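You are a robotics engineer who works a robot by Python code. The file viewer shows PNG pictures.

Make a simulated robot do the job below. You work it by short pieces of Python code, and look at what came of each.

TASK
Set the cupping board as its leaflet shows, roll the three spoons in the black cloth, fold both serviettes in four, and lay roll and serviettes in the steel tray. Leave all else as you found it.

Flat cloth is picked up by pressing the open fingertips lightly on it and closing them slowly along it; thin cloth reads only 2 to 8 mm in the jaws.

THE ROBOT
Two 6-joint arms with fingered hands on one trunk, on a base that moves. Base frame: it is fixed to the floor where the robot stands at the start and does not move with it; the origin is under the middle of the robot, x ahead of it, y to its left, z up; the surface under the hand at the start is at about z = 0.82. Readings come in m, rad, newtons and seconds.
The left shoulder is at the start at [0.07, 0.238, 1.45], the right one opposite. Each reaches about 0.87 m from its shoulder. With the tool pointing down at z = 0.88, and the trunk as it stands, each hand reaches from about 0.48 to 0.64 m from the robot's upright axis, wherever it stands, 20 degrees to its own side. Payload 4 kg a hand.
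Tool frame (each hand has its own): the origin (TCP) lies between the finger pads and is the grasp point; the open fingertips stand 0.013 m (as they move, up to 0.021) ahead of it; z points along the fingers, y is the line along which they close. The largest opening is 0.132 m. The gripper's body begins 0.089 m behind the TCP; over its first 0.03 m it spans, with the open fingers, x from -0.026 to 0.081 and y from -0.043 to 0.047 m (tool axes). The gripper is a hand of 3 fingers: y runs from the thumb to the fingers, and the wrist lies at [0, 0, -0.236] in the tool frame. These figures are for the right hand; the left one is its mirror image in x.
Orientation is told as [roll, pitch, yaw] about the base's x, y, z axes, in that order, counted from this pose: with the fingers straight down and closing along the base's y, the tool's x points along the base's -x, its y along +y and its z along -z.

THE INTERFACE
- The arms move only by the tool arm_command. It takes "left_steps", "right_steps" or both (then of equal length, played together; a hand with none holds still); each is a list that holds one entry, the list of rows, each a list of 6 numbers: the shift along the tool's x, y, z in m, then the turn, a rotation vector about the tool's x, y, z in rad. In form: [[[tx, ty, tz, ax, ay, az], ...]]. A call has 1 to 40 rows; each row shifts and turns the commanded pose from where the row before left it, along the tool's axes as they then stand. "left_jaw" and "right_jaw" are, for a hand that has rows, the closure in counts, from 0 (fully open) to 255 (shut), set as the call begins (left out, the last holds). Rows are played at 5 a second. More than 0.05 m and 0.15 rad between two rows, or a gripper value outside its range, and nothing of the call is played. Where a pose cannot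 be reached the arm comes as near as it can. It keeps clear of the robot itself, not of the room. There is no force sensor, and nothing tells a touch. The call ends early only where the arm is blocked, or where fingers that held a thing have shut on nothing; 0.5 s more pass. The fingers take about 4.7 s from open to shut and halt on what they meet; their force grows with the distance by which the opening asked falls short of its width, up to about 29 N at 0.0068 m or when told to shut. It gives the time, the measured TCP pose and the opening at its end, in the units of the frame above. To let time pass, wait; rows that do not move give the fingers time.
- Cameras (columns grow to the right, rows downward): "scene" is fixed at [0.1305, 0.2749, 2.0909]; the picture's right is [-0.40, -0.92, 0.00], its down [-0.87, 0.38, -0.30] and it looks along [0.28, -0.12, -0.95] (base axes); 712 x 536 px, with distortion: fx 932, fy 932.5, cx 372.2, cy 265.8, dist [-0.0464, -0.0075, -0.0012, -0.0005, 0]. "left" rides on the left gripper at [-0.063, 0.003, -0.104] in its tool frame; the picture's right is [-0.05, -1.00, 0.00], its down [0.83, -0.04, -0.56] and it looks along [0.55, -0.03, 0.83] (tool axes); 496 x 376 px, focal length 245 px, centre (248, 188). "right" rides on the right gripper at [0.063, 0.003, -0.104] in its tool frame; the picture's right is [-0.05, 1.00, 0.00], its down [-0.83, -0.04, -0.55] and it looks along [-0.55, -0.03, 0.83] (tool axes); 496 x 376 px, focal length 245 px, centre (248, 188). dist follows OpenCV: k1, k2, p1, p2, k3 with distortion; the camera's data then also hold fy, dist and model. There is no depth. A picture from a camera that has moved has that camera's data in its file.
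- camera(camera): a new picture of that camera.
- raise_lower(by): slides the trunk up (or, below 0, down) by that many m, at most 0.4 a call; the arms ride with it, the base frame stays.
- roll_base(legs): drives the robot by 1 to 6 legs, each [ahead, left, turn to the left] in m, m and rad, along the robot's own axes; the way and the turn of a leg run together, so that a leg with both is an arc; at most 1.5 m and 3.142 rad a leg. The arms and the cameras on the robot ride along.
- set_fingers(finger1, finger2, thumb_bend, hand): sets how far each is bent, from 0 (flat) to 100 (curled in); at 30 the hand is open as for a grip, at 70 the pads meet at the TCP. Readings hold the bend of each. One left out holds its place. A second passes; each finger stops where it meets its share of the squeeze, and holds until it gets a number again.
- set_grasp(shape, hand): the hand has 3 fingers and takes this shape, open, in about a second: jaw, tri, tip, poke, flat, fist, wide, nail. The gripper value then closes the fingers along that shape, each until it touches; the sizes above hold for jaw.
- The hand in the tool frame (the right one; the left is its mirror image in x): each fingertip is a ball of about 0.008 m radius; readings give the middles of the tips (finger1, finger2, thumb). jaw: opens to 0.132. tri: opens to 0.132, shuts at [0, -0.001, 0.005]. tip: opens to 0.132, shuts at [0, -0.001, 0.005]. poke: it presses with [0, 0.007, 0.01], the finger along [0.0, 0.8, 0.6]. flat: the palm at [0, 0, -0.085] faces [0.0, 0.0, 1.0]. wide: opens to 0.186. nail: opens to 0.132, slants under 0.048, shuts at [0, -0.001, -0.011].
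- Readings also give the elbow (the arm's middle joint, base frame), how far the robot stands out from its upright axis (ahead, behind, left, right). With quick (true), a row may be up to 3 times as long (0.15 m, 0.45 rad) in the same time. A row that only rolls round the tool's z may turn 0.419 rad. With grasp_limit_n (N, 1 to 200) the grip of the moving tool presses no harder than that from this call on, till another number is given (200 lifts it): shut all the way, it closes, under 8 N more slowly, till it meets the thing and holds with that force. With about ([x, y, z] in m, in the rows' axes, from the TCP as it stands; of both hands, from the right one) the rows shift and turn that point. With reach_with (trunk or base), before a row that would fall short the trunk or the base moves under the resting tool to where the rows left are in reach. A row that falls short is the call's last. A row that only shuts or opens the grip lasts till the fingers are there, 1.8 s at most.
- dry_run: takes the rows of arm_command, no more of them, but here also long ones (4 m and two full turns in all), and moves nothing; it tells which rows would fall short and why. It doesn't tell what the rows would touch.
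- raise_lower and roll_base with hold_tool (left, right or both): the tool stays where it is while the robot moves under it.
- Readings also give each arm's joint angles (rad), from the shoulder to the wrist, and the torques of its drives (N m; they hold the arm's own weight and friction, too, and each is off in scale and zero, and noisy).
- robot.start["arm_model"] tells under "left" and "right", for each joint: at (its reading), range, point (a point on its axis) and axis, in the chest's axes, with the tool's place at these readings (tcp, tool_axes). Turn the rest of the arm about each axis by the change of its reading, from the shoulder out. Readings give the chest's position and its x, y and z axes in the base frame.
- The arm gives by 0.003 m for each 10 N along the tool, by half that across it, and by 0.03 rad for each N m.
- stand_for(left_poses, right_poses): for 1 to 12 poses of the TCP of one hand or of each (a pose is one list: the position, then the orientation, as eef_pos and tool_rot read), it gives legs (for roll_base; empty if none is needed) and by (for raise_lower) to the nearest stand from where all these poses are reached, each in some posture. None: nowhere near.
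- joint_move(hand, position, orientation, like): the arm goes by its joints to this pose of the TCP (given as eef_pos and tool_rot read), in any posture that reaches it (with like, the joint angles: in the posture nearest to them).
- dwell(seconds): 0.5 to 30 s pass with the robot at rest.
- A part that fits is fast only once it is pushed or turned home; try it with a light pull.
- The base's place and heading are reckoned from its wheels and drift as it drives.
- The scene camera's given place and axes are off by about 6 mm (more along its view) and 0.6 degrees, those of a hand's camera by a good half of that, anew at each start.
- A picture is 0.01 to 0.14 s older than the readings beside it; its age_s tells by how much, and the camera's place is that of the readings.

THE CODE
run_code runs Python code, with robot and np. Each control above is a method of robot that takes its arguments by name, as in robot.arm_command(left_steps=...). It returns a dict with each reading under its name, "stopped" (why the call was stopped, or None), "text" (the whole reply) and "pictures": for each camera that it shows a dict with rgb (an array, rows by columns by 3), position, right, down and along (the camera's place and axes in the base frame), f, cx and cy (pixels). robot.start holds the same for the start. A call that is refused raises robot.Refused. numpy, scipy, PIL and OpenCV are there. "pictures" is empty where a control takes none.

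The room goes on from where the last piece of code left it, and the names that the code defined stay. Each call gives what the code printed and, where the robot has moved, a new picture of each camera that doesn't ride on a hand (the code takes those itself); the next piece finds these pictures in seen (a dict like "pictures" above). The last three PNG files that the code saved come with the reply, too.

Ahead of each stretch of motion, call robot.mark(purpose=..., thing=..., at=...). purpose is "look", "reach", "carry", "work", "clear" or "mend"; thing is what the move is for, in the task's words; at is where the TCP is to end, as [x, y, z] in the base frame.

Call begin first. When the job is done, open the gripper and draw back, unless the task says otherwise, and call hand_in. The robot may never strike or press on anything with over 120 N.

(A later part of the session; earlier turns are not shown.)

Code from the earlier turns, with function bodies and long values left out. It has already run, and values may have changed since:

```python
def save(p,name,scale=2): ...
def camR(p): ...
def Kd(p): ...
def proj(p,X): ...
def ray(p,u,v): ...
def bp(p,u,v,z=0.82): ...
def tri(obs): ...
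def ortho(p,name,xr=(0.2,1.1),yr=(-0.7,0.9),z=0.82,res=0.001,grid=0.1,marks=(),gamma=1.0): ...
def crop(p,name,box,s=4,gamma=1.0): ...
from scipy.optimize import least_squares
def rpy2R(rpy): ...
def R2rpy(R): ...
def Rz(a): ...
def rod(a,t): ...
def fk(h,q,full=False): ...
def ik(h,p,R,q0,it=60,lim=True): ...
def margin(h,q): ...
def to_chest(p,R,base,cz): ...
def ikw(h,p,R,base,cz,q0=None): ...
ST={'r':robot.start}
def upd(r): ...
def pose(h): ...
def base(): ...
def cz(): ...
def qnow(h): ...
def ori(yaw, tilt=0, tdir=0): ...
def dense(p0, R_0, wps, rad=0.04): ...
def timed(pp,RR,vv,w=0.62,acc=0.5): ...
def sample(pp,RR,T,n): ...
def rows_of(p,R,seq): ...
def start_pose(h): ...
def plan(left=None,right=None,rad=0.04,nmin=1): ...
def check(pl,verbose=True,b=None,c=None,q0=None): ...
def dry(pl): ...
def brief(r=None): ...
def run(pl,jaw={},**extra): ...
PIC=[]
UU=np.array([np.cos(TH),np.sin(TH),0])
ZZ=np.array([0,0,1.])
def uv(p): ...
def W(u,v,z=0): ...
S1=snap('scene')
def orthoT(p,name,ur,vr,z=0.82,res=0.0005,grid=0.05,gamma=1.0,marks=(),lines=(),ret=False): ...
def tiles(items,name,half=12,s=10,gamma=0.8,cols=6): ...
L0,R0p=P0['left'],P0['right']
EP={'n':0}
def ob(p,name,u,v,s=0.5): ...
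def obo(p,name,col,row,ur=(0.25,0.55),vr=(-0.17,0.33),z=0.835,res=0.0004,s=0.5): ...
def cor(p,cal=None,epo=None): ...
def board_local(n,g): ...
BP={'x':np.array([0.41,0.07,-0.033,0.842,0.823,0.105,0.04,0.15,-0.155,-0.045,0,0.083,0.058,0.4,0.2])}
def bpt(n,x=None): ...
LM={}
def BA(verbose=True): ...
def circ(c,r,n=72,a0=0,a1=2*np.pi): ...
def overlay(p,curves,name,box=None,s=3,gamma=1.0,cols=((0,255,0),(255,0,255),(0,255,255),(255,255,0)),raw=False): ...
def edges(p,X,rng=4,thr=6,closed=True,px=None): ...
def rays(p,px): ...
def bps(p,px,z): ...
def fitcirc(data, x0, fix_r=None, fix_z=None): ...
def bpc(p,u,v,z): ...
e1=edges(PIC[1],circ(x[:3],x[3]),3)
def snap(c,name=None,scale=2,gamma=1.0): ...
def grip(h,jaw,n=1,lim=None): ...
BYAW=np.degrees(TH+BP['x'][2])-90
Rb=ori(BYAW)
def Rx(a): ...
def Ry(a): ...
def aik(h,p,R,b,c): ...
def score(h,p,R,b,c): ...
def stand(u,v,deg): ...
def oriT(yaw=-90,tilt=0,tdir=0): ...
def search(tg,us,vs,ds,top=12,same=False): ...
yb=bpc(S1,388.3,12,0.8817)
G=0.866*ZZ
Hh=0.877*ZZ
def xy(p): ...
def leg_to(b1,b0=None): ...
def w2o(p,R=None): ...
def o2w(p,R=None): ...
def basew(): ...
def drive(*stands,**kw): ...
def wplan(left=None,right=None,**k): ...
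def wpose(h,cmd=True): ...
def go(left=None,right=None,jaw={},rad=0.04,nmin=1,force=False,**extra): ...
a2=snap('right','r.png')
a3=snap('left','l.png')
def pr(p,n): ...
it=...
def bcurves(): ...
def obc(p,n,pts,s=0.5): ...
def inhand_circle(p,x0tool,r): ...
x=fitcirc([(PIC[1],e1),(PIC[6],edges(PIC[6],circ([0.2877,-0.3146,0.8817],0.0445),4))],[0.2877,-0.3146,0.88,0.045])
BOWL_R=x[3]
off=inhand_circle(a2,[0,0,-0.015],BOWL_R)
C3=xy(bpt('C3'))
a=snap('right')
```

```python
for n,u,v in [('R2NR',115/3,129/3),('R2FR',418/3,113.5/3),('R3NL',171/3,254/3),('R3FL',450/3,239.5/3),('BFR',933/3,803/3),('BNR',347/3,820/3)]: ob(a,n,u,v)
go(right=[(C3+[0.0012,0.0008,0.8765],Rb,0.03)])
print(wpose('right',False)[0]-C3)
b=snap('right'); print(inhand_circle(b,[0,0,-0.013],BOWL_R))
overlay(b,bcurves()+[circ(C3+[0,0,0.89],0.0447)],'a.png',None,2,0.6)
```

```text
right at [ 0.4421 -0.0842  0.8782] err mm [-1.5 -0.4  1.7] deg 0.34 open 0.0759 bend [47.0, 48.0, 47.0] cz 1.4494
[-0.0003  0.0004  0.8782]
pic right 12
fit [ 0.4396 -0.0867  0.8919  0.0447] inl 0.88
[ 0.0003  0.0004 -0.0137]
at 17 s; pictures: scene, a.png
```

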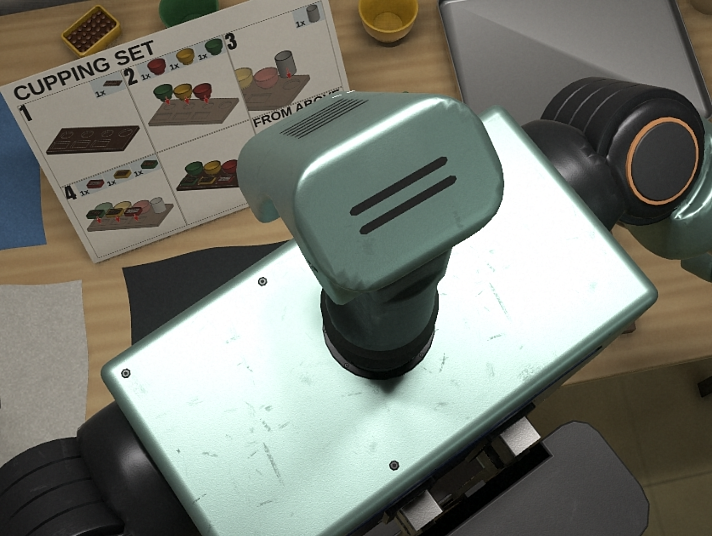

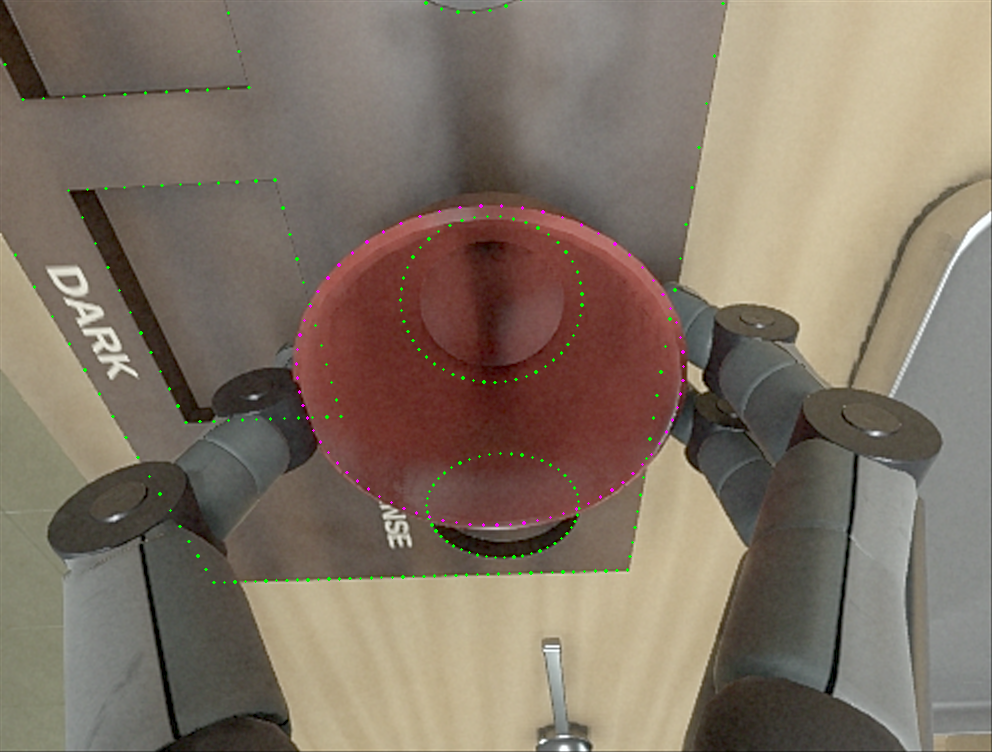

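```python
BA(False)
def leaf_pts(x):
    o=np.array([x[0],x[1],x[2]]); ex=np.array([np.sin(x[3]),-np.cos(x[3]),0]); hz=np.array([np.cos(x[3]),np.sin(x[3]),0]); ey=hz*np.cos(x[4])+ZZ*np.sin(x[4])
    return o,o+ex*x[5],o+ex*x[5]+ey*x[6],o+ey*x[6]
def dl(p,A,B,px):
    a_,b_=proj(cor(p),[A,B]); t=(b_-a_)/np.linalg.norm(b_-a_); return (px[0]-a_[0])*t[1]-(px[1]-a_[1])*t[0]
def res(x):
    BL,BR,TR,TL=leaf_pts(x); r=[]
    for p,X,px in ((S1,BL,(95,263)),(S1,BR,(366.7,163)),(L0,BR,(390.5,15.3)),(PIC[0],BL,(106.5,120))): r+=list(proj(cor(p),X)[0]-px)
    r+=[dl(S1,BL,TL,(0.5,92)),dl(S1,BR,TR,(328.5,0)),dl(S1,TL,TR,(0,86)),dl(S1,TL,TR,(250,0)),dl(PIC[0],BL,BL+(TL-BL)*0.4,(0,222))]
    return r
s=least_squares(res,[0.66,0.47,0.825,-0.03,0.8,0.42,0.29]); LEAF=np.array(leaf_pts(s.x)); print(s.x,s.fun.round(1)); print(LEAF,[uv(p) for p in LEAF])
e=edges(S1,circ(yb-[0,0,0.002],0.0447),2.5)
overlay(S1,[e,circ(bpc(S1,388.3,3,0.88),0.0447)],'a.png',(340,0,440,60),10)
overlay(R0p,[circ(bpc(S1,388.3,3,0.88),0.0447)],'b.png',(290,280,390,370),8)
overlay(S1,[circ(bpc(S1,188.5,3,0.88),0.0447)],'c.png',(140,0,240,60),10)
```

```text
[ 0.6621  0.4711  0.8236 -0.0279  1.0736  0.4192  0.3071] [-0.4  0.4  0.  -0.1 -0.1  0.  -0.4 -0.2  0.   0.1  0.1 -0.1  0.1]
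[[0.6621 0.4711 0.8236]
 [0.6504 0.052  0.8236]
 [0.7968 0.0479 1.0936]
 [0.8085 0.467  1.0936]] [array([0.5437, 0.6039]), array([0.6235, 0.1923]), array([0.7673, 0.2202]), array([0.6875, 0.6318])]
at 17 s; pictures: a.png, b.png, c.png
```

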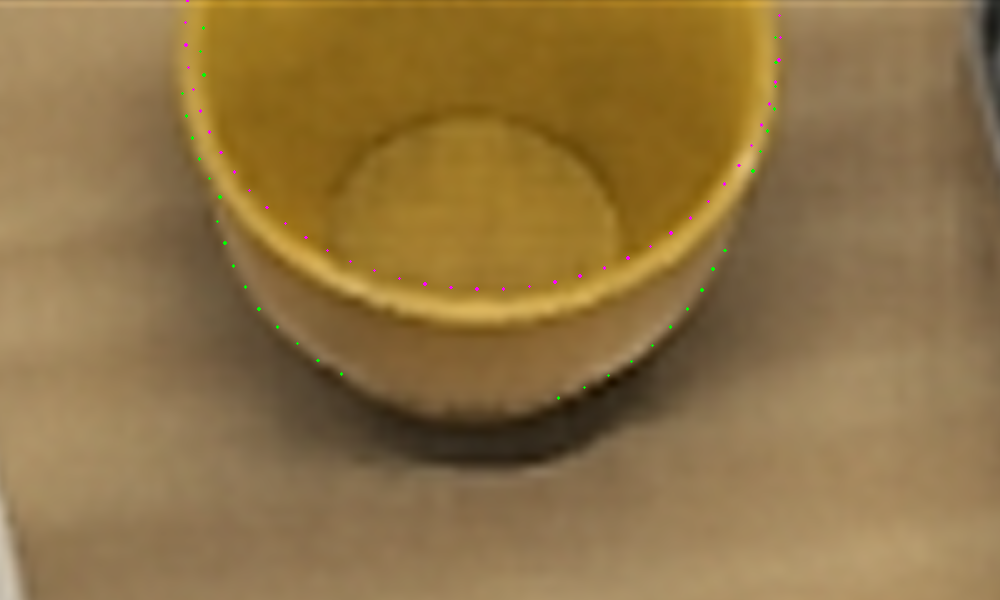

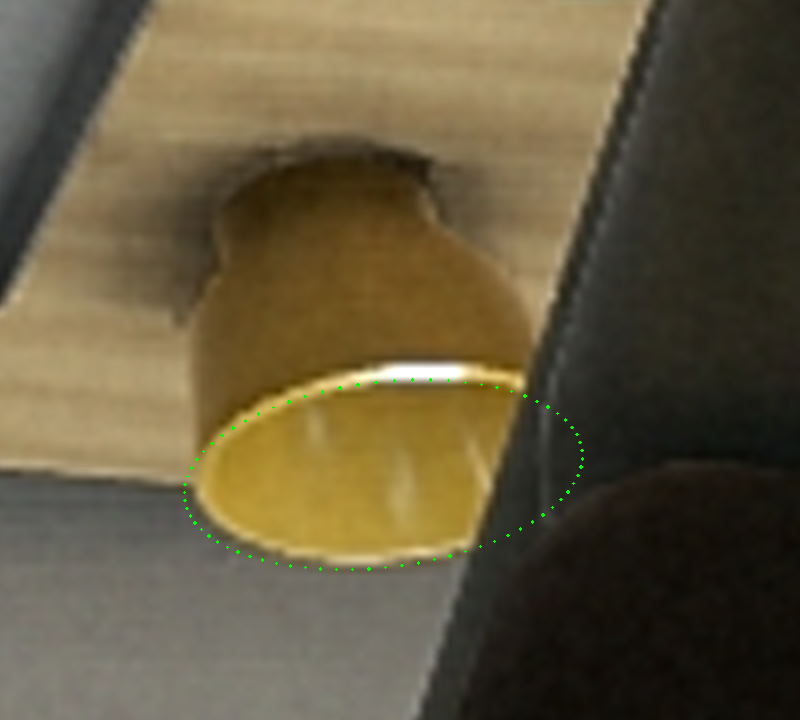

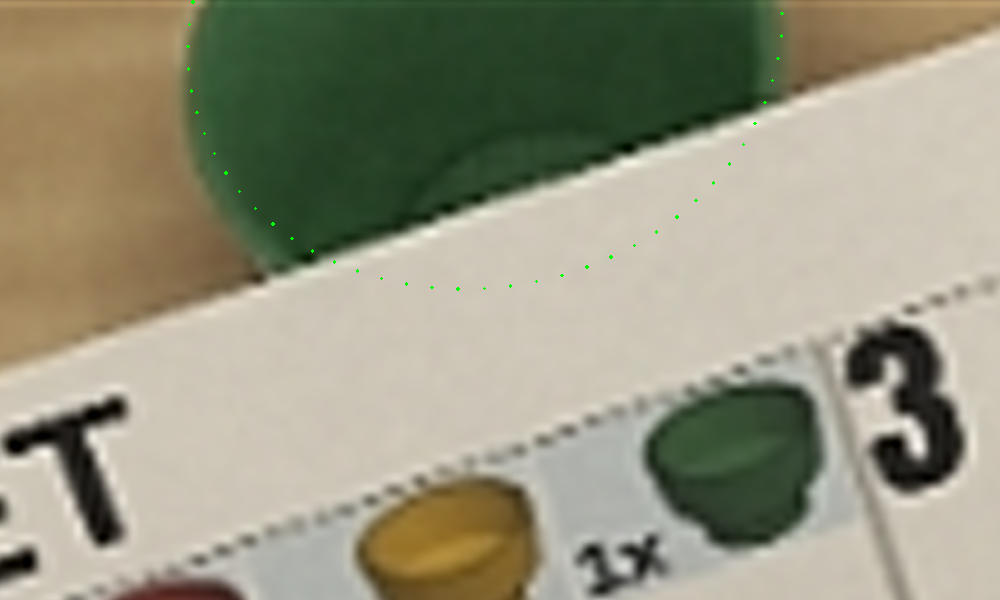

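```python
def seg_rect(A,B,n=25):
    o=LEAF[0]; ex=LEAF[1]-o; ey=LEAF[3]-o; P_=np.linspace(A,B,n)
    a=np.clip((P_-o)@ex/(ex@ex),0,1); b=np.clip((P_-o)@ey/(ey@ey),0,1)
    return np.linalg.norm(P_-(o+a[:,None]*ex+b[:,None]*ey),axis=1).min()
def caps(h,q,b,c,op=0.132):
    p,R,pts,axs=fk(h,q,True); Q=Rz(b[2]); T=lambda X:Q@(X+[0.0036,0,0])+np.array([b[0],b[1],c])
    sh,el,wr=T(pts[1]),T(pts[2]),T(pts[4]); fr=T(pts[3]); p=T(p); R=Q@R; f=(fr-wr)/np.linalg.norm(fr-wr); s=1 if h=='right' else -1
    t=lambda x,y,z:p+R@np.array([s*x,y,z]); w=op/2+0.008
    return {'upper':(sh,el,0.055),'elbow':(el,el,0.068),'fore2':(wr+0.17*f,el,0.047),'fore1':(wr,wr+0.17*f,0.035),'wrist':(wr,wr+0.06*f,0.055),'hand':(wr,t(0,0,-0.1),0.048),
     'cam':(t(0.063,0,-0.11),t(0.03,0,-0.14),0.025),'f1':(t(0,w,0),t(0,0.065,-0.055),0.025),'f2':(t(0,-w,0),t(0,-0.065,-0.055),0.015)}
def leafclear(h,q,b,c,op=0.132):
    d={k:seg_rect(A,B)-r for k,(A,B,r) in caps(h,q,b,c,op).items()}; k=min(d,key=d.get); return round(float(d[k]),3),k
def clear_path(h,wps,b=None,c=None,rad=0.04,start=None):
    b=basew() if b is None else b; c=cz() if c is None else c
    d=dense(*(start or wpose(h)),wps,rad); T=timed(*d); seq=sample(d[0],d[1],T,int(T[-1]/0.2)+1); out=[];sc=9
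    for p,R in seq:
        q=aik(h,p,R,b,c)
        if q is None: print('unreachable',p); return
        sc=min(sc,margin(h,q).min()); out.append((*leafclear(h,q,b,c),p.round(3)))
    print(h,'rows',len(seq),'min margin %.2f'%sc,'leaflet clearance',min(out,key=lambda o:o[0]))
yb=bpc(S1,388,6.5,0.88); print(yb); YB=xy(yb)
Ry_=ori(-60)
wp=[(C3+[0,0,0.945],Rb,0.15),(YB+[-0.12,-0.02,0.945],Ry_),(YB+[-0.02,-0.005,0.925],Ry_,0.12)]
clear_path('right',wp+[(YB+[0,0,0.866],Ry_)])
robot.mark(purpose='clear',thing='red bowl',at=list(C3+[0,0,0.945]))
grip('right',40,1)
```

```text
[ 0.8489 -0.0689  0.88  ]
right rows 17 min margin 0.18 leaflet clearance (0.047, 'cam', array([ 0.814, -0.076,  0.926]))
 grip right t 18.7 open 0.1104 bend [37.0, 36.0, 37.0] tips [[0.0116, 0.063, 0.0047], [-0.0121, 0.0633, 0.0051], [0.0002, -0.0644, 0.0037]] None
at 19 s; pictures: scene
```

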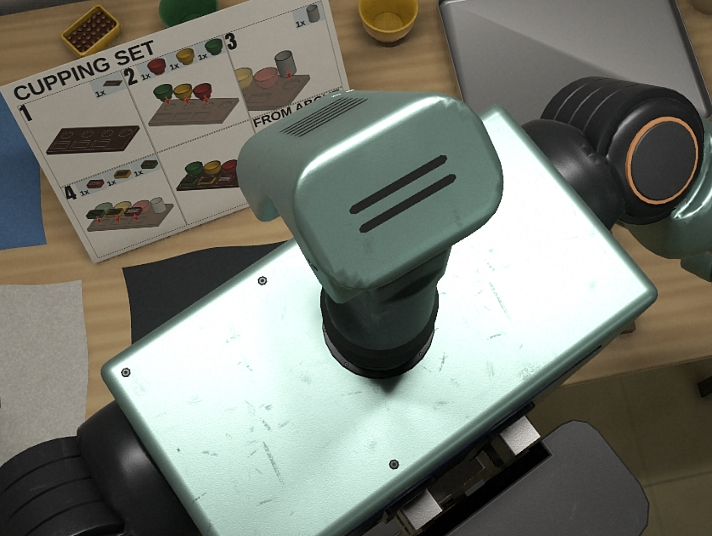

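```python
Rb2=ori(BYAW+180); Ry_=ori(70)
wp=[(C3+[0,0,0.945],Rb,0.15),(C3+[0.19,-0.015,0.955],ori(-15)),(YB+[-0.015,-0.02,0.94],Ry_,0.15)]
clear_path('right',wp+[(YB+[0,0,0.866],Ry_)])
robot.mark(purpose='reach',thing='yellow bowl',at=list(YB+[0,0,0.866]))
go(right=wp,jaw={'right':0})
a=snap('right','r.png',3,0.8); brief()
```

```text
right rows 29 min margin 0.18 leaflet clearance (0.058, 'f1', array([ 0.719, -0.096,  0.948]))
  right at [ 0.8368 -0.0859  0.9403] err mm [-0.4 -0.7  0.3] deg 0.24 open 0.1318 bend [30.0, 30.0, 30.0] cz 1.4493
pic right 13
t 24.8 stopped None base [0.2153, 0.2031, 0.215] cz 1.4493 out [0.62, 0.26, 0.57, 0.49]
  left [0.4742, 0.6896, 1.0306] [0.113, 0.405, -1.766] open 0.132 bend [30.0, 30.0, 30.0] q [-0.44, 0.89, 0.0, 2.276, 0.368, -1.545, 0.091]
  right [0.8368, -0.0859, 0.9403] [0.002, 0.002, 1.227] open 0.1318 bend [30.0, 30.0, 30.0] q [0.48, 0.368, 0.0, 1.087, 0.325, -1.597, -2.751]
at 25 s; pictures: scene, r.png
```

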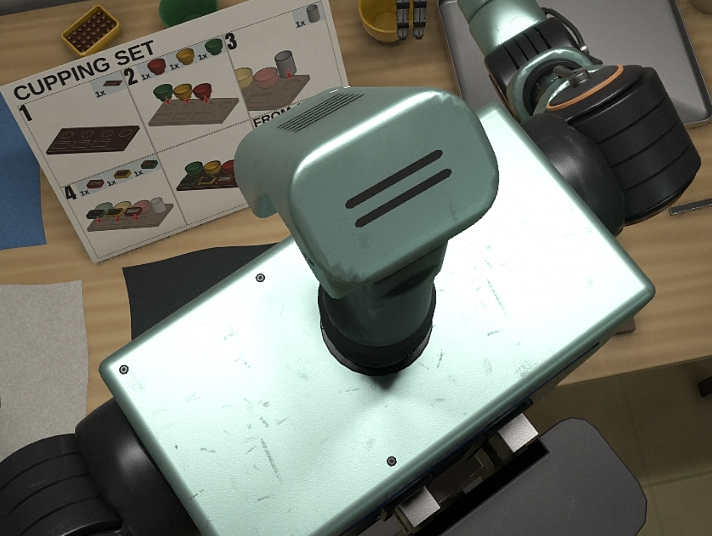

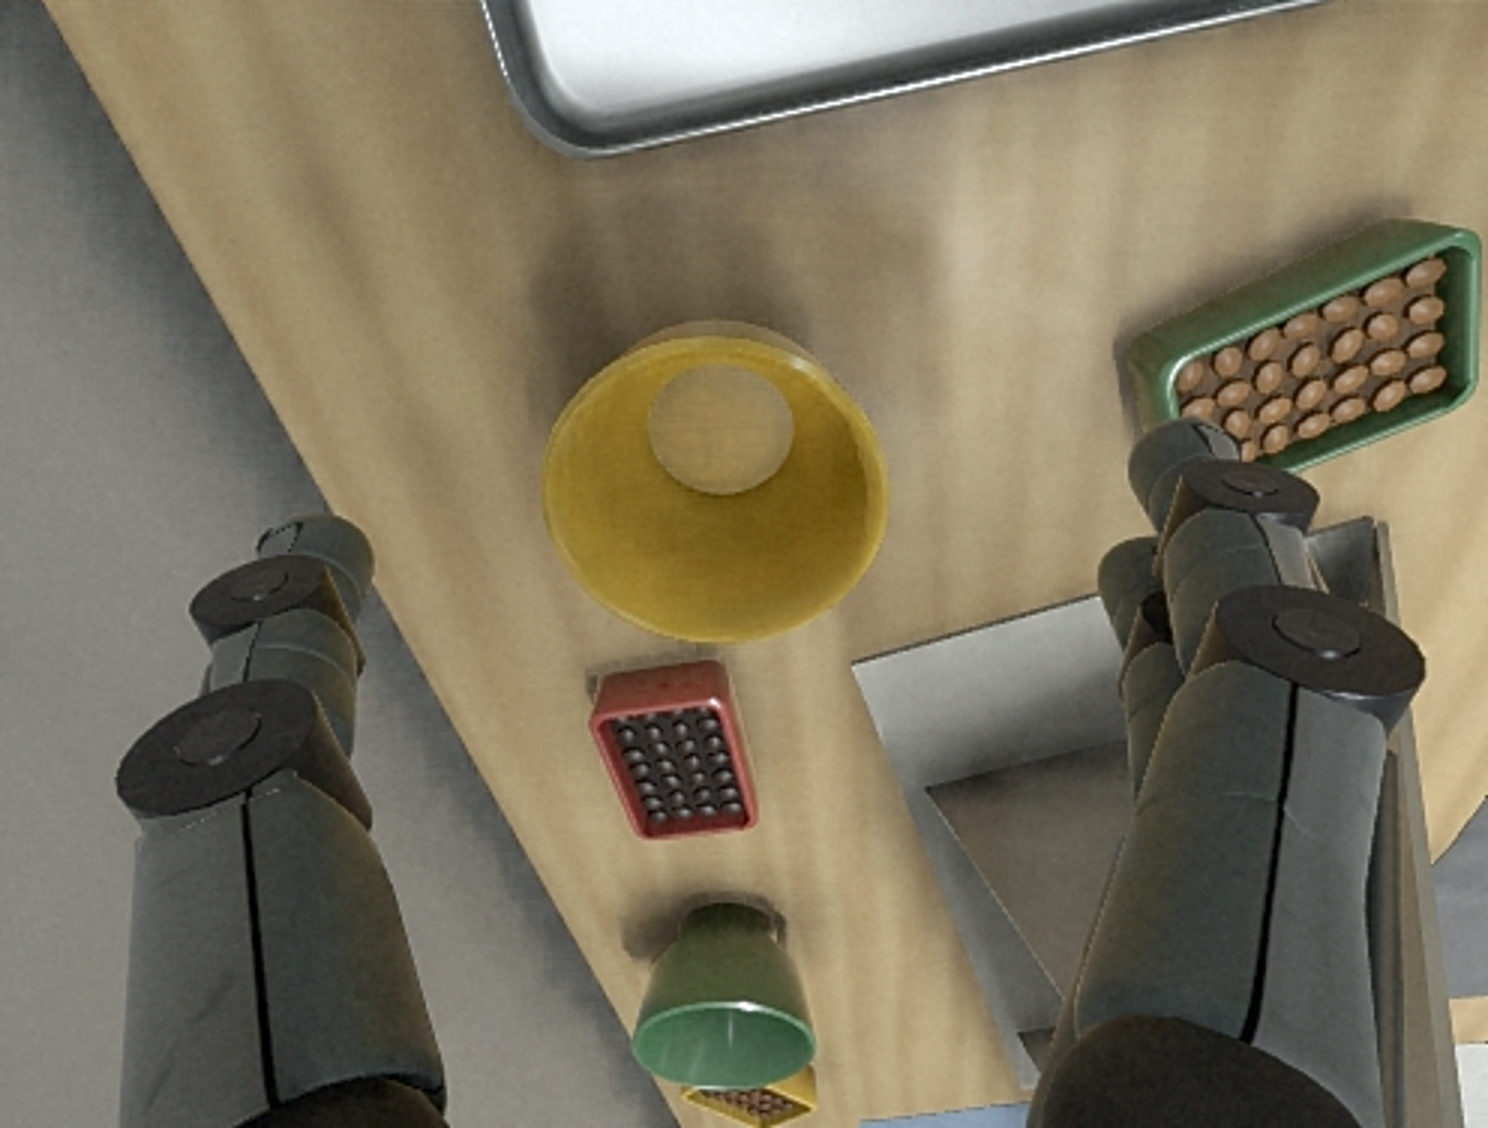

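```python
P13=a
x=fitcirc([(a,np.array([(544,490),(888,490),(715,337),(720,642)])/3)],np.r_[yb,0.0447],fix_r=0.0447)
x=fitcirc([(a,edges(a,circ(x[:3],x[3]),2))],x,fix_z=0.8797); YB=xy(x)
g=fitcirc([(a,np.array([(633,1046),(817,1045),(725,1000),(725,1088)])/3)],[0.97,0.2,0.88,0.0447],fix_z=0.8797); print(bpc(S1,188.5,7,0.88))
print('red dish rim',bps(a,np.array([(590,712),(735,697),(760,828),(640,840)])/3,0.848))
print('stand plate',bps(a,np.array([(852,665),(1022,1085),(927,789),(1375,518)])/3,0.822))
print('back edge',[uv(p) for p in bps(a,np.array([(42,0),(330,513),(680,1127)])/3,0.82)])
print('green dish', bps(a,np.array([(1165,360),(1480,225),(1478,405)])/3,0.848))
clear_path('right',[(YB+[0,0,0.905],Ry_,0.12),(YB+[0,0,0.866],Ry_,0.08)])
go(right=[(YB+[0,0,0.905],Ry_,0.12),(YB+[0,0,0.866],Ry_,0.08)],rad=0.02)
b=snap('right','r.png',2,0.8)
```

```text
fit [ 0.8494 -0.0679  0.878   0.0447] inl 1.0
fit [ 0.8496 -0.0693  0.8797  0.0446] inl 1.0
fit [0.9664 0.2054 0.8797 0.0453] inl 0.8
[0.9676 0.2059 0.88  ]
red dish rim [[0.9359 0.0084 0.848 ]
 [0.8829 0.0222 0.848 ]
 [0.9029 0.0965 0.848 ]
 [0.9538 0.0842 0.848 ]]
stand plate [[0.8426 0.0471 0.822 ]
 [0.8533 0.4613 0.822 ]
 [0.8341 0.1324 0.822 ]
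 [0.6521 0.0525 0.822 ]]
back edge [array([ 0.9863, -0.018 ]), array([0.9867, 0.1281]), array([0.984 , 0.6708])]
green dish [[ 0.7255 -0.0484  0.848 ]
 [ 0.6507 -0.0538  0.848 ]
 [ 0.6452 -0.0009  0.848 ]]
right rows 5 min margin 0.19 leaflet clearance (0.064, 'wrist', array([ 0.85 , -0.069,  0.866]))
  right at [ 0.8513 -0.0665  0.867 ] err mm [-1.5 -1.   1. ] deg 0.17 open 0.1318 bend [30.0, 30.0, 30.0] cz 1.4493
pic right 14
at 27 s; pictures: scene, r.png
```

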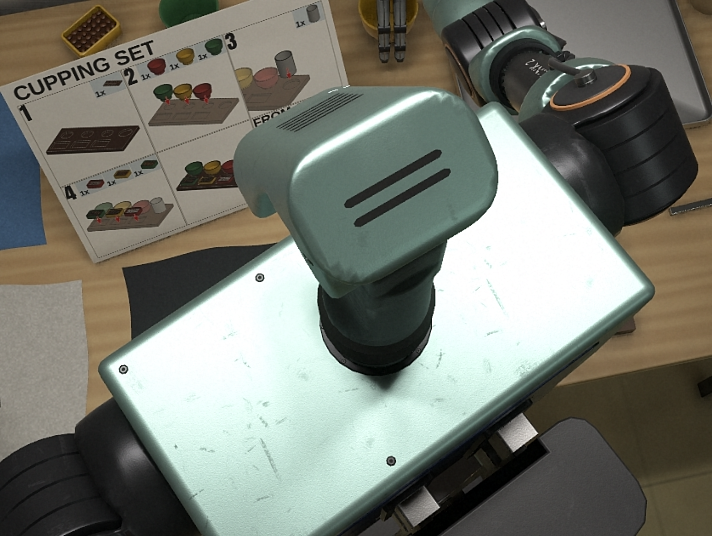

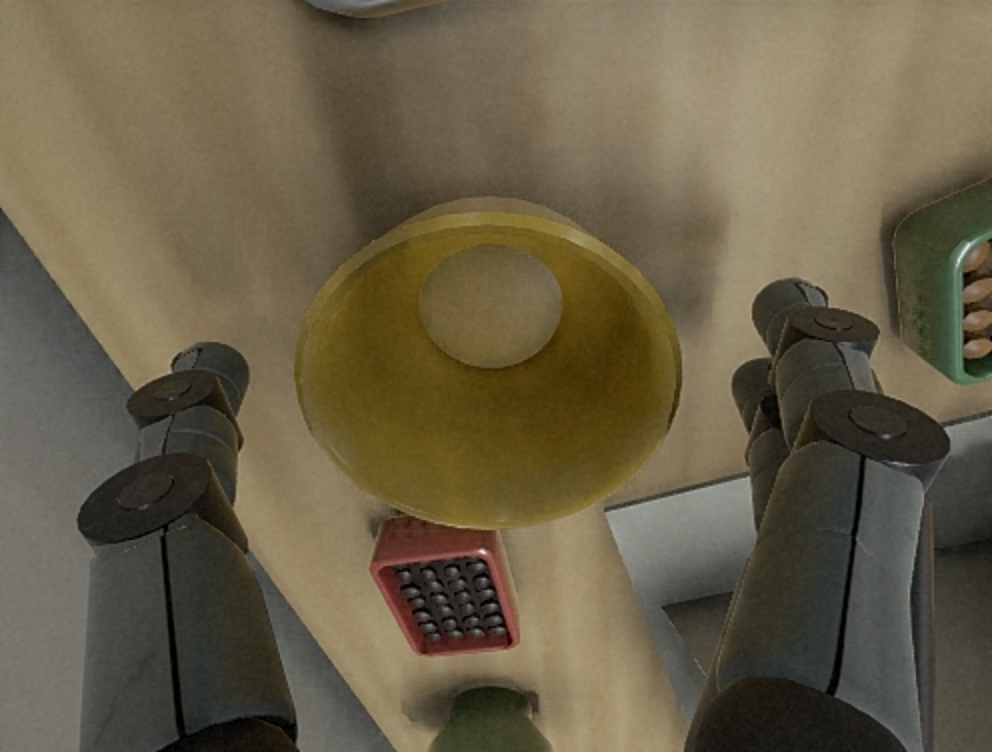

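```python
P14=b
grip('right',255,2,lim=10)
C2=xy(bpt('C2'))
wp=[(YB+[0,0,0.935],Ry_,0.12),(np.array([0.61,-0.07,0.94]),Rb2),(C2+[0.004,0,0.93],Rb2,0.15),(C2+[0,0,0.899],Rb2,0.08)]
clear_path('right',wp)
assert 0.07<ST['r']['right_opening']<0.085
robot.mark(purpose='carry',thing='yellow bowl',at=list(C2+Hh))
go(right=wp,rad=0.04)
print(wpose('right',False)[0]-C2)
a=snap('right'); off=inhand_circle(a,[0,0,-0.013],BOWL_R); print(off)
overlay(a,bcurves()+[circ(wpose('right',False)[0]+[0,0,0.0127],0.0447)],'a.png',None,3,0.6)
```

```text
grip right t 30.4 open 0.0752 bend [48.0, 48.0, 47.0] tips [[0.0126, 0.0437, 0.0054], [-0.0118, 0.0444, 0.005], [0.0002, -0.0491, 0.0036]] None
right rows 17 min margin 0.20 leaflet clearance (0.067, 'wrist', array([ 0.85 , -0.069,  0.879]))
  right at [0.4674 0.0168 0.8998] err mm [-1.2 -0.9  0.8] deg 0.18 open 0.075 bend [48.0, 48.0, 47.0] cz 1.4492
[-0.0012 -0.0009  0.8998]
pic right 15
fit [0.4659 0.0154 0.9132 0.0447] inl 0.88
[-0.0019 -0.0011 -0.0134]
at 35 s; pictures: scene, a.png
```

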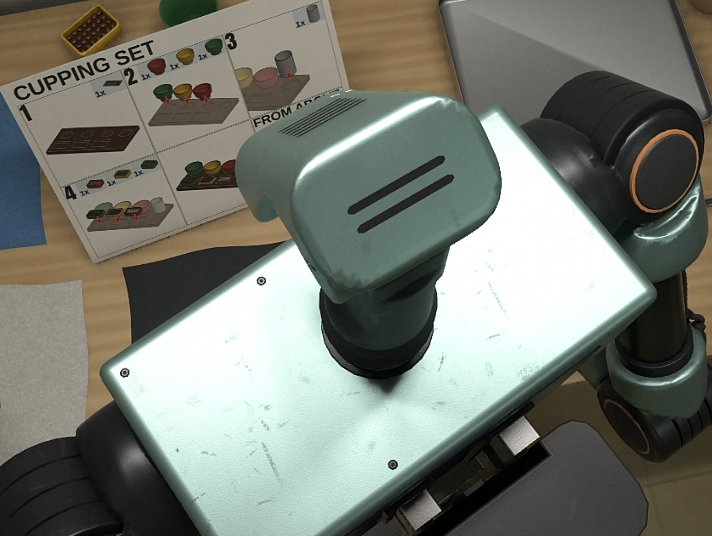

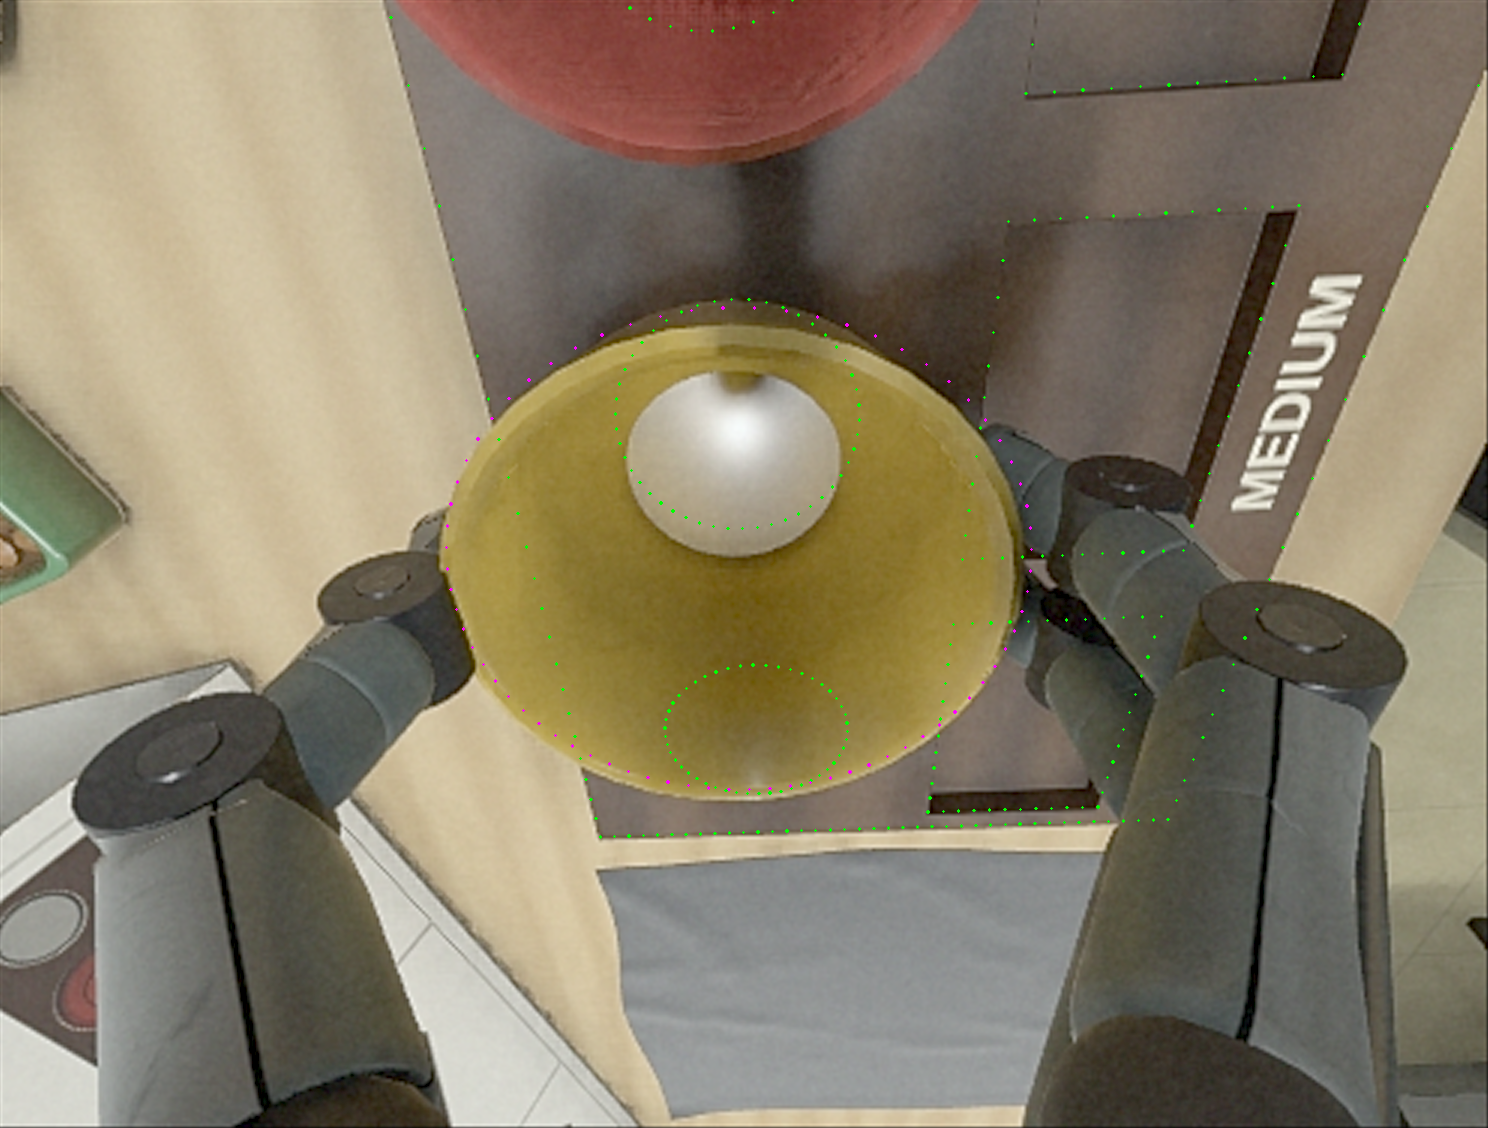

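```python
for n,u,v in [('R3FL',1026/3,98/3),('R3NL',1342/3,78/3),('R2NR',1298/3,210/3),('R1FL',928/3,815/3),('BFL',600/3,839/3),('kFR',598/3,871/3),('kFL',672/3,1117/3)]: ob(a,n,u,v)
BA()
C2=xy(bpt('C2')); off=inhand_circle(a,[0,0,-0.013],BOWL_R)
def place_target(h,center,off):
    pm,Rm=wpose(h,False); pc,Rc=wpose(h); return xy(center)-xy(Rm@off)+xy(pc-pm)
t=place_target('right',C2,off); print(t-C2)
go(right=[(t+[0,0,0.877],Rb2,0.03)])
b=snap('right'); print(inhand_circle(b,[0,0,-0.013],BOWL_R),C2)
```

```text
rms 0.44
scene [ 0.7 -1.8  1.9 -2.2 -3.5  0.1] sd [3.4 3.8 1.5 2.9 2.5 0.9]
left [-1.3 -2.7 -0.3 -3.6  4.3 -0.9] sd [0.9 1.3 1.2 2.  2.  1.5]
right [ 1.2 -4.3 -4.3  2.2  0.4  2.4] sd [0.3 1.  1.4 1.4 1.2 1.1]
board [ 0.4074  0.0718 -0.0325  0.8406  0.8196  0.1053  0.0421  0.1504 -0.1554 -0.0449 -0.      0.0831  0.0582  0.4003  0.2001] sd [0.0003 0.0003 0.001  0.0017 0.0018]
{1: array([-0.0029, -0.0028, -0.0024])}
big [(6, 'sp1', array([-1.4, -0.6]))]
fit [0.4655 0.0145 0.9132 0.0447] inl 0.91
[-0.0003 -0.0003  0.    ]
  right at [0.468  0.0167 0.8786] err mm [-0.4 -1.1  1.6] deg 0.15 open 0.075 bend [48.0, 48.0, 47.0] cz 1.4493
pic right 16
fit [0.4661 0.0146 0.8923 0.0447] inl 0.88
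[-0.0016 -0.0011 -0.0137] [0.4654 0.0146 0.    ]
at 36 s; pictures: scene
```

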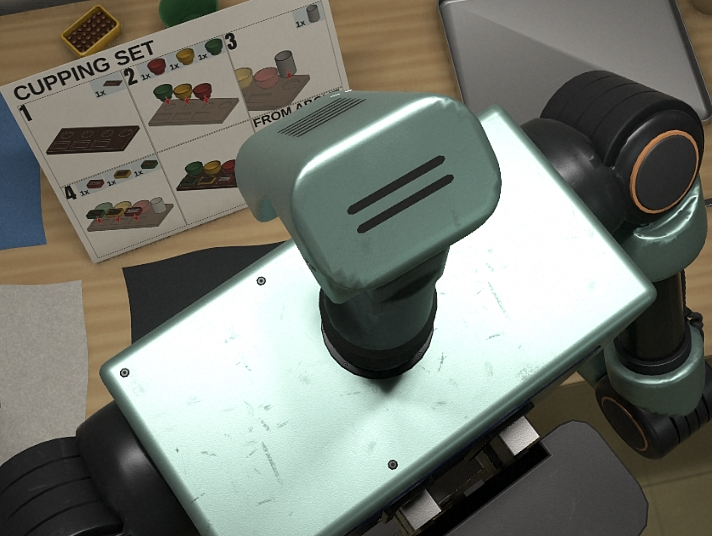

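```python
print('wall foot',[uv(p) for p in bps(PIC[1],[[277,247],[252,292]],0.0)],[uv(p) for p in bps(PIC[10],[[172,160],[184,203]],0.1)])
print('cabinet',[uv(p) for p in bps(PIC[1],[[63,213],[131,213],[187,248]],0.0)])
GB=np.array([0.967,0.2055,0]); C1=xy(bpt('C1')); Rg=ori(30)
pp=[(GB+G,Rg),(GB+0.925*ZZ,Rg),(np.array([0.94,0.08,0.925]),Rg),(np.array([0.90,-0.05,0.925]),Rg),(np.array([0.80,-0.08,0.925]),Rg)]
pc1=[(C1+Hh,Rb2),(C1+0.94*ZZ,Rb2)]
out=[]
for u in (0.14,0.16,0.18,0.2):
  for v in np.arange(0.1,0.55,0.04):
    for d in range(20,76,5):
      b_=stand(u,v,d)
      if u-0.055*np.cos(np.radians(d))+0.09*np.sin(np.radians(d))>0.21: continue
      for c_ in (1.3,1.35,1.4,1.449,1.49):
        qs=[aik('right',p,R,b_,c_) for p,R in pp]
        if any(q is None for q in qs): continue
        m=min(min(margin('right',q).min(),q[3]-0.3,1.45-q[1]) for q in qs)
        if m<0.05: continue
        cl=min(leafclear('right',q,b_,c_,0.1) for q in qs)
        m1=max((min(score('right',p,R,b_,cc) for p,R in [(C1+Hh,Rb),(C1+0.94*ZZ,Rb)]),cc) for cc in (c_,1.49))
        out.append((cl,round(float(m),2),u,round(float(v),2),d,c_,round(float(m1[0]),2),m1[1]))
out.sort(reverse=True)
for o in out[:30]: print(o)
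```

```text
wall foot [array([ 1.0603, -1.9124]), array([ 1.016 , -2.8388])] [array([0.9246, 1.9652]), array([0.9607, 2.5571])]
cabinet [array([-0.4306, -1.4778]), array([-0.0452, -1.4712]), array([ 0.306 , -1.9007])]
((0.043, 'fore2'), 0.06, 0.18, 0.5, 45, 1.49, -0.39, 1.49)
((0.023, 'fore2'), 0.15, 0.18, 0.5, 35, 1.449, -0.21, 1.49)
((0.022, 'fore2'), 0.14, 0.18, 0.42, 40, 1.449, -0.02, 1.49)
((0.021, 'fore2'), 0.09, 0.16, 0.5, 45, 1.449, -0.42, 1.49)
((0.018, 'fore2'), 0.22, 0.2, 0.42, 35, 1.449, 0.05, 1.49)
((0.018, 'fore2'), 0.21, 0.2, 0.5, 30, 1.449, -0.11, 1.49)
((0.015, 'fore2'), 0.09, 0.18, 0.46, 40, 1.449, -0.16, 1.49)
((0.015, 'fore2'), 0.08, 0.18, 0.54, 45, 1.449, -0.51, 1.49)
((0.014, 'fore2'), 0.28, 0.2, 0.54, 30, 1.449, -0.3, 1.49)
((0.014, 'fore2'), 0.14, 0.18, 0.54, 40, 1.449, -0.5, 1.49)
((0.013, 'fore2'), 0.1, 0.18, 0.5, 40, 1.449, -0.32, 1.49)
((0.01, 'fore2'), 0.21, 0.2, 0.46, 35, 1.449, -0.08, 1.49)
((0.007, 'fore2'), 0.19, 0.2, 0.54, 35, 1.449, -0.4, 1.49)
((0.007, 'fore2'), 0.18, 0.2, 0.5, 35, 1.449, -0.22, 1.49)
((0.006, 'fore2'), 0.16, 0.18, 0.54, 25, 1.4, -0.11, 1.49)
((0.005, 'fore2'), 0.18, 0.2, 0.38, 30, 1.4, 0.24, 1.49)
((0.005, 'fore2'), 0.18, 0.18, 0.38, 35, 1.4, 0.21, 1.49)
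((0.003, 'fore2'), 0.19, 0.2, 0.54, 20, 1.4, 0.02, 1.49)
((0.003, 'fore2'), 0.13, 0.16, 0.46, 35, 1.4, -0.02, 1.49)
((-0.0, 'fore2'), 0.25, 0.18, 0.46, 30, 1.4, 0.08, 1.49)
((-0.0, 'fore2'), 0.24, 0.2, 0.34, 35, 1.4, 0.24, 1.49)
((-0.002, 'fore2'), 0.26, 0.2, 0.46, 25, 1.4, 0.15, 1.49)
((-0.002, 'fore2'), 0.09, 0.16, 0.5, 35, 1.4, -0.2, 1.49)
((-0.002, 'fore2'), 0.08, 0.14, 0.5, 30, 1.35, -0.0, 1.49)
((-0.003, 'fore2'), 0.11, 0.16, 0.54, 35, 1.4, -1.0, 1.49)
((-0.006, 'fore2'), 0.12, 0.2, 0.42, 20, 1.35, 0.28, 1.49)
((-0.007, 'fore2'), 0.23, 0.18, 0.5, 30, 1.4, -0.08, 1.49)
((-0.007, 'fore2'), 0.13, 0.16, 0.5, 25, 1.35, 0.13, 1.49)
((-0.008, 'fore2'), 0.15, 0.18, 0.5, 20, 1.35, 0.22, 1.49)
((-0.008, 'fore2'), 0.15, 0.18, 0.42, 25, 1.35, 0.28, 1.49)
at 36 s; pictures: none, as the robot has not moved
```

```python
out=[]
for h,ds,Rgs,Rc1 in (('right',range(25,91,5),Rg,Rb),('left',range(-90,-19,5),ori(-145),Rb)):
 pp=[(GB+0.869*ZZ,Rgs),(GB+0.92*ZZ,Rgs),(GB+1.0*ZZ,Rgs)]
 for u in (0.1,0.12,0.14,0.16,0.18,0.2):
  for v in np.arange(0.0,0.8,0.02):
    for d in ds:
      b_=stand(u,v,d)
      if u-0.055*np.cos(np.radians(d))+0.09*abs(np.sin(np.radians(d)))>0.21: continue
      for c_ in (1.449,1.47,1.49):
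        q0=aik(h,*pp[0],b_,c_)
        if q0 is None: continue
        qs=[q0]+[aik(h,p,R,b_,c_) for p,R in pp[1:]]
        if any(q is None for q in qs): continue
        m=min(min(margin(h,q).min(),q[3]-0.35,1.4-q[1]) for q in qs)
        if m<0.05: continue
        cl=min(leafclear(h,q,b_,c_,0.1) for q in qs)
        m1=max((min(score(h,p,R,b_,cc) for p,R in [(C1+Hh,Rc1),(C1+0.93*ZZ,Rc1)]),cc) for cc in (c_,1.49))
        out.append((cl,h,round(float(m),2),u,round(float(v),2),d,c_,round(float(m1[0]),2),m1[1]))
out.sort(reverse=True)
for o in [o for o in out if o[1]=='right'][:12]+[o for o in out if o[1]=='left'][:12]+[o for o in out if o[7]>0.05][:12]: print(o)
```

```text
((0.05, 'fore2'), 'right', 0.07, 0.16, 0.5, 55, 1.49, -0.43, 1.49)
((0.049, 'fore2'), 'right', 0.07, 0.16, 0.48, 55, 1.49, -0.4, 1.49)
((0.049, 'fore2'), 'right', 0.06, 0.14, 0.5, 60, 1.47, -0.47, 1.49)
((0.048, 'fore2'), 'right', 0.07, 0.18, 0.58, 45, 1.49, -0.51, 1.49)
((0.047, 'fore2'), 'right', 0.11, 0.14, 0.36, 70, 1.47, -0.29, 1.49)
((0.047, 'fore2'), 'right', 0.08, 0.14, 0.48, 60, 1.47, -0.44, 1.49)
((0.047, 'fore2'), 'right', 0.06, 0.14, 0.34, 70, 1.47, -0.24, 1.49)
((0.046, 'fore2'), 'right', 0.13, 0.14, 0.42, 65, 1.47, -0.37, 1.49)
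((0.046, 'fore2'), 'right', 0.08, 0.18, 0.66, 45, 1.47, -0.56, 1.49)
((0.045, 'fore2'), 'right', 0.12, 0.14, 0.4, 65, 1.47, -0.33, 1.49)
((0.045, 'fore2'), 'right', 0.1, 0.18, 0.56, 45, 1.49, -0.48, 1.49)
((0.045, 'fore2'), 'right', 0.08, 0.14, 0.46, 60, 1.47, -0.41, 1.49)
((0.053, 'fore2'), 'left', 0.1, 0.14, 0.46, -70, 1.47, 0.3, 1.49)
((0.053, 'fore2'), 'left', 0.07, 0.14, 0.48, -70, 1.47, 0.28, 1.49)
((0.053, 'fore2'), 'left', 0.06, 0.16, 0.32, -55, 1.49, 0.12, 1.49)
((0.052, 'fore2'), 'left', 0.07, 0.16, 0.34, -55, 1.49, 0.08, 1.49)
((0.051, 'fore2'), 'left', 0.06, 0.14, 0.32, -60, 1.47, 0.32, 1.49)
((0.05, 'fore2'), 'left', 0.12, 0.14, 0.4, -65, 1.47, 0.27, 1.49)
((0.049, 'fore2'), 'left', 0.12, 0.14, 0.42, -65, 1.47, 0.24, 1.49)
((0.049, 'fore2'), 'left', 0.08, 0.14, 0.44, -65, 1.47, 0.22, 1.49)
((0.049, 'fore2'), 'left', 0.08, 0.14, 0.34, -60, 1.47, 0.27, 1.49)
((0.049, 'fore2'), 'left', 0.07, 0.18, 0.24, -45, 1.49, 0.07, 1.49)
((0.048, 'fore2'), 'left', 0.08, 0.14, 0.36, -60, 1.47, 0.23, 1.49)
((0.047, 'fore2'), 'left', 0.07, 0.14, 0.38, -60, 1.47, 0.2, 1.49)
((0.053, 'fore2'), 'left', 0.1, 0.14, 0.46, -70, 1.47, 0.3, 1.49)
((0.053, 'fore2'), 'left', 0.07, 0.14, 0.48, -70, 1.47, 0.28, 1.49)
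((0.053, 'fore2'), 'left', 0.06, 0.16, 0.32, -55, 1.49, 0.12, 1.49)
((0.052, 'fore2'), 'left', 0.07, 0.16, 0.34, -55, 1.49, 0.08, 1.49)
((0.051, 'fore2'), 'left', 0.06, 0.14, 0.32, -60, 1.47, 0.32, 1.49)
((0.05, 'fore2'), 'left', 0.12, 0.14, 0.4, -65, 1.47, 0.27, 1.49)
((0.049, 'fore2'), 'left', 0.12, 0.14, 0.42, -65, 1.47, 0.24, 1.49)
((0.049, 'fore2'), 'left', 0.08, 0.14, 0.44, -65, 1.47, 0.22, 1.49)
((0.049, 'fore2'), 'left', 0.08, 0.14, 0.34, -60, 1.47, 0.27, 1.49)
((0.049, 'fore2'), 'left', 0.07, 0.18, 0.24, -45, 1.49, 0.07, 1.49)
((0.048, 'fore2'), 'left', 0.08, 0.14, 0.36, -60, 1.47, 0.23, 1.49)
((0.047, 'fore2'), 'left', 0.07, 0.14, 0.38, -60, 1.47, 0.2, 1.49)
at 36 s; pictures: none, as the robot has not moved
```

```python
from scipy.optimize import differential_evolution
def wallclear(h,q,b,c,op):
    return min(0.99-max(A@UU,B@UU)-r for A,B,r in caps(h,q,b,c,op).values())
def lean(yaw,t): return ori(yaw)@Ry(np.radians(t))
def obj(x,h,needC1,ret=False):
    u,v,d,c_,yaw,t=x; b_=stand(u,v,d); R=lean(yaw,t)
    col=0.21-(u-0.055*np.cos(np.radians(d))+0.09*abs(np.sin(np.radians(d))))
    qs=[aik(h,GB+z*ZZ,R,b_,c_) for z in (0.868,0.93)]
    if any(q is None for q in qs): return 1
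    m=min(min(margin(h,q).min(),q[3]-0.35,1.4-q[1]) for q in qs)
    cl=min(leafclear(h,q,b_,c_,0.11)[0] for q in qs); wl=wallclear(h,qs[0],b_,c_,0.11)
    m1=max(min(score(h,C1+z*ZZ,lean(y_,t),b_,cc) for z in (0.878,0.93)) for y_ in (BYAW,BYAW+180) for cc in (c_,1.49)) if needC1 else 1
    if ret: return cl,wl,m,m1,col,qs[0]
    return -min(cl,wl+0.035,0.07)+max(0,0.1-m)+max(0,0.1-m1)*0.3+max(0,-col)*3
for need in (True,False):
    s=differential_evolution(obj,[(0.08,0.21),(0.0,0.6),(10,75),(1.25,1.49),(-150,80),(-40,40)],args=('right',need),maxiter=35,popsize=14,seed=1,polish=False,tol=1e-4)
    print(need,s.x,s.fun,obj(s.x,'right',True,True))
```

```text
True [   0.1368    0.229    74.5511    1.4656 -141.4426    9.8585] -0.034 (0.034, np.float64(0.016748845002509304), np.float64(0.20822136155545712), np.float64(0.1583332775026428), np.float64(0.0011106381700714818), array([ 0.2485,  0.7992,  0.    ,  0.5582,  0.9591, -0.9512,  1.1969]))
False [ 0.1405  0.5162 72.0156  1.4651 26.7117 -0.1042] -0.06598554531003789 (0.066, np.float64(0.034237499375075045), np.float64(0.0999855453100379), np.float64(-0.5011830900334657), np.float64(0.0009215376348840343), array([-0.222 ,  0.9905,  0.    ,  0.45  ,  1.5273, -0.9525, -2.1725]))
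at 36 s; pictures: none, as the robot has not moved
```

```python
YD=xy(bpc(S1,91,29,0.848)); print(YD,uv(YD))
out=[]
for u,d in ((0.14,-60),(0.14,-65),(0.14,-70),(0.15,-60),(0.15,-65),(0.145,-70),(0.16,-55)):
  for v in np.arange(0.3,0.56,0.02):
    b_=stand(u,v,d); row=[]
    for p,R,zs in ((GB,ori(-145),(0.868,0.93)),(YD,ori(-156),(0.845,0.9))):
        best=(-1,0)
        for c_ in np.arange(1.34,1.495,0.01):
            qs=[aik('left',p+z*ZZ,R,b_,c_) for z in zs]
            if any(q is None for q in qs): continue
            if min(min(margin('left',q).min(),q[3]-0.35,1.45-q[1]) for q in qs)<0.1: continue
            best=max(best,(min(leafclear('left',q,b_,c_,0.11)[0] for q in qs),round(float(c_),2)))
        row.append(best)
    m1=min(score('left',C1+z*ZZ,Rb,b_,row[0][1]) for z in (0.878,0.93))
    out.append((round(min(row[0][0],row[1][0]),3),u,round(float(v),2),d,row,round(float(m1),2)))
out.sort(reverse=True)
for o in out[:25]: print(o)
```

```text
[1.0133 0.3544 0.    ] [0.9119 0.5664]
(0.057, 0.145, 0.44, -70, [(0.057, 1.48), (0.061, 1.42)], 0.3)
(0.057, 0.14, 0.42, -70, [(0.057, 1.42), (0.057, 1.41)], 0.17)
(0.055, 0.15, 0.38, -65, [(0.055, 1.48), (0.055, 1.41)], 0.25)
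(0.054, 0.14, 0.44, -70, [(0.054, 1.47), (0.059, 1.41)], 0.32)
(0.053, 0.15, 0.4, -65, [(0.053, 1.48), (0.057, 1.41)], 0.22)
(0.053, 0.145, 0.46, -70, [(0.053, 1.47), (0.062, 1.42)], 0.27)
(0.053, 0.14, 0.46, -70, [(0.053, 1.47), (0.061, 1.41)], 0.29)
(0.052, 0.15, 0.42, -65, [(0.052, 1.48), (0.058, 1.41)], 0.19)
(0.052, 0.145, 0.48, -70, [(0.052, 1.47), (0.065, 1.41)], 0.25)
(0.051, 0.15, 0.44, -65, [(0.051, 1.48), (0.057, 1.41)], 0.17)
(0.05, 0.14, 0.4, -65, [(0.05, 1.47), (0.05, 1.4)], 0.26)
(0.049, 0.14, 0.42, -65, [(0.049, 1.47), (0.051, 1.4)], 0.23)
(0.048, 0.14, 0.5, -70, [(0.048, 1.46), (0.06, 1.41)], 0.25)
(0.048, 0.14, 0.48, -70, [(0.048, 1.46), (0.061, 1.41)], 0.27)
(0.047, 0.15, 0.48, -65, [(0.047, 1.47), (0.056, 1.4)], 0.12)
(0.047, 0.15, 0.38, -60, [(0.049, 1.48), (0.047, 1.39)], 0.14)
(0.047, 0.15, 0.36, -60, [(0.05, 1.48), (0.047, 1.39)], 0.18)
(0.047, 0.145, 0.52, -70, [(0.047, 1.46), (0.062, 1.41)], 0.22)
(0.047, 0.145, 0.5, -70, [(0.047, 1.46), (0.064, 1.41)], 0.23)
(0.046, 0.15, 0.46, -65, [(0.046, 1.47), (0.058, 1.4)], 0.14)
(0.045, 0.15, 0.34, -60, [(0.051, 1.48), (0.045, 1.39)], 0.22)
(0.044, 0.15, 0.44, -60, [(0.044, 1.47), (0.045, 1.43)], 0.05)
(0.044, 0.14, 0.52, -70, [(0.044, 1.45), (0.06, 1.4)], 0.23)
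(0.044, 0.14, 0.46, -65, [(0.044, 1.46), (0.052, 1.39)], 0.17)
(0.044, 0.14, 0.44, -65, [(0.044, 1.46), (0.051, 1.4)], 0.19)
at 36 s; pictures: none, as the robot has not moved
```

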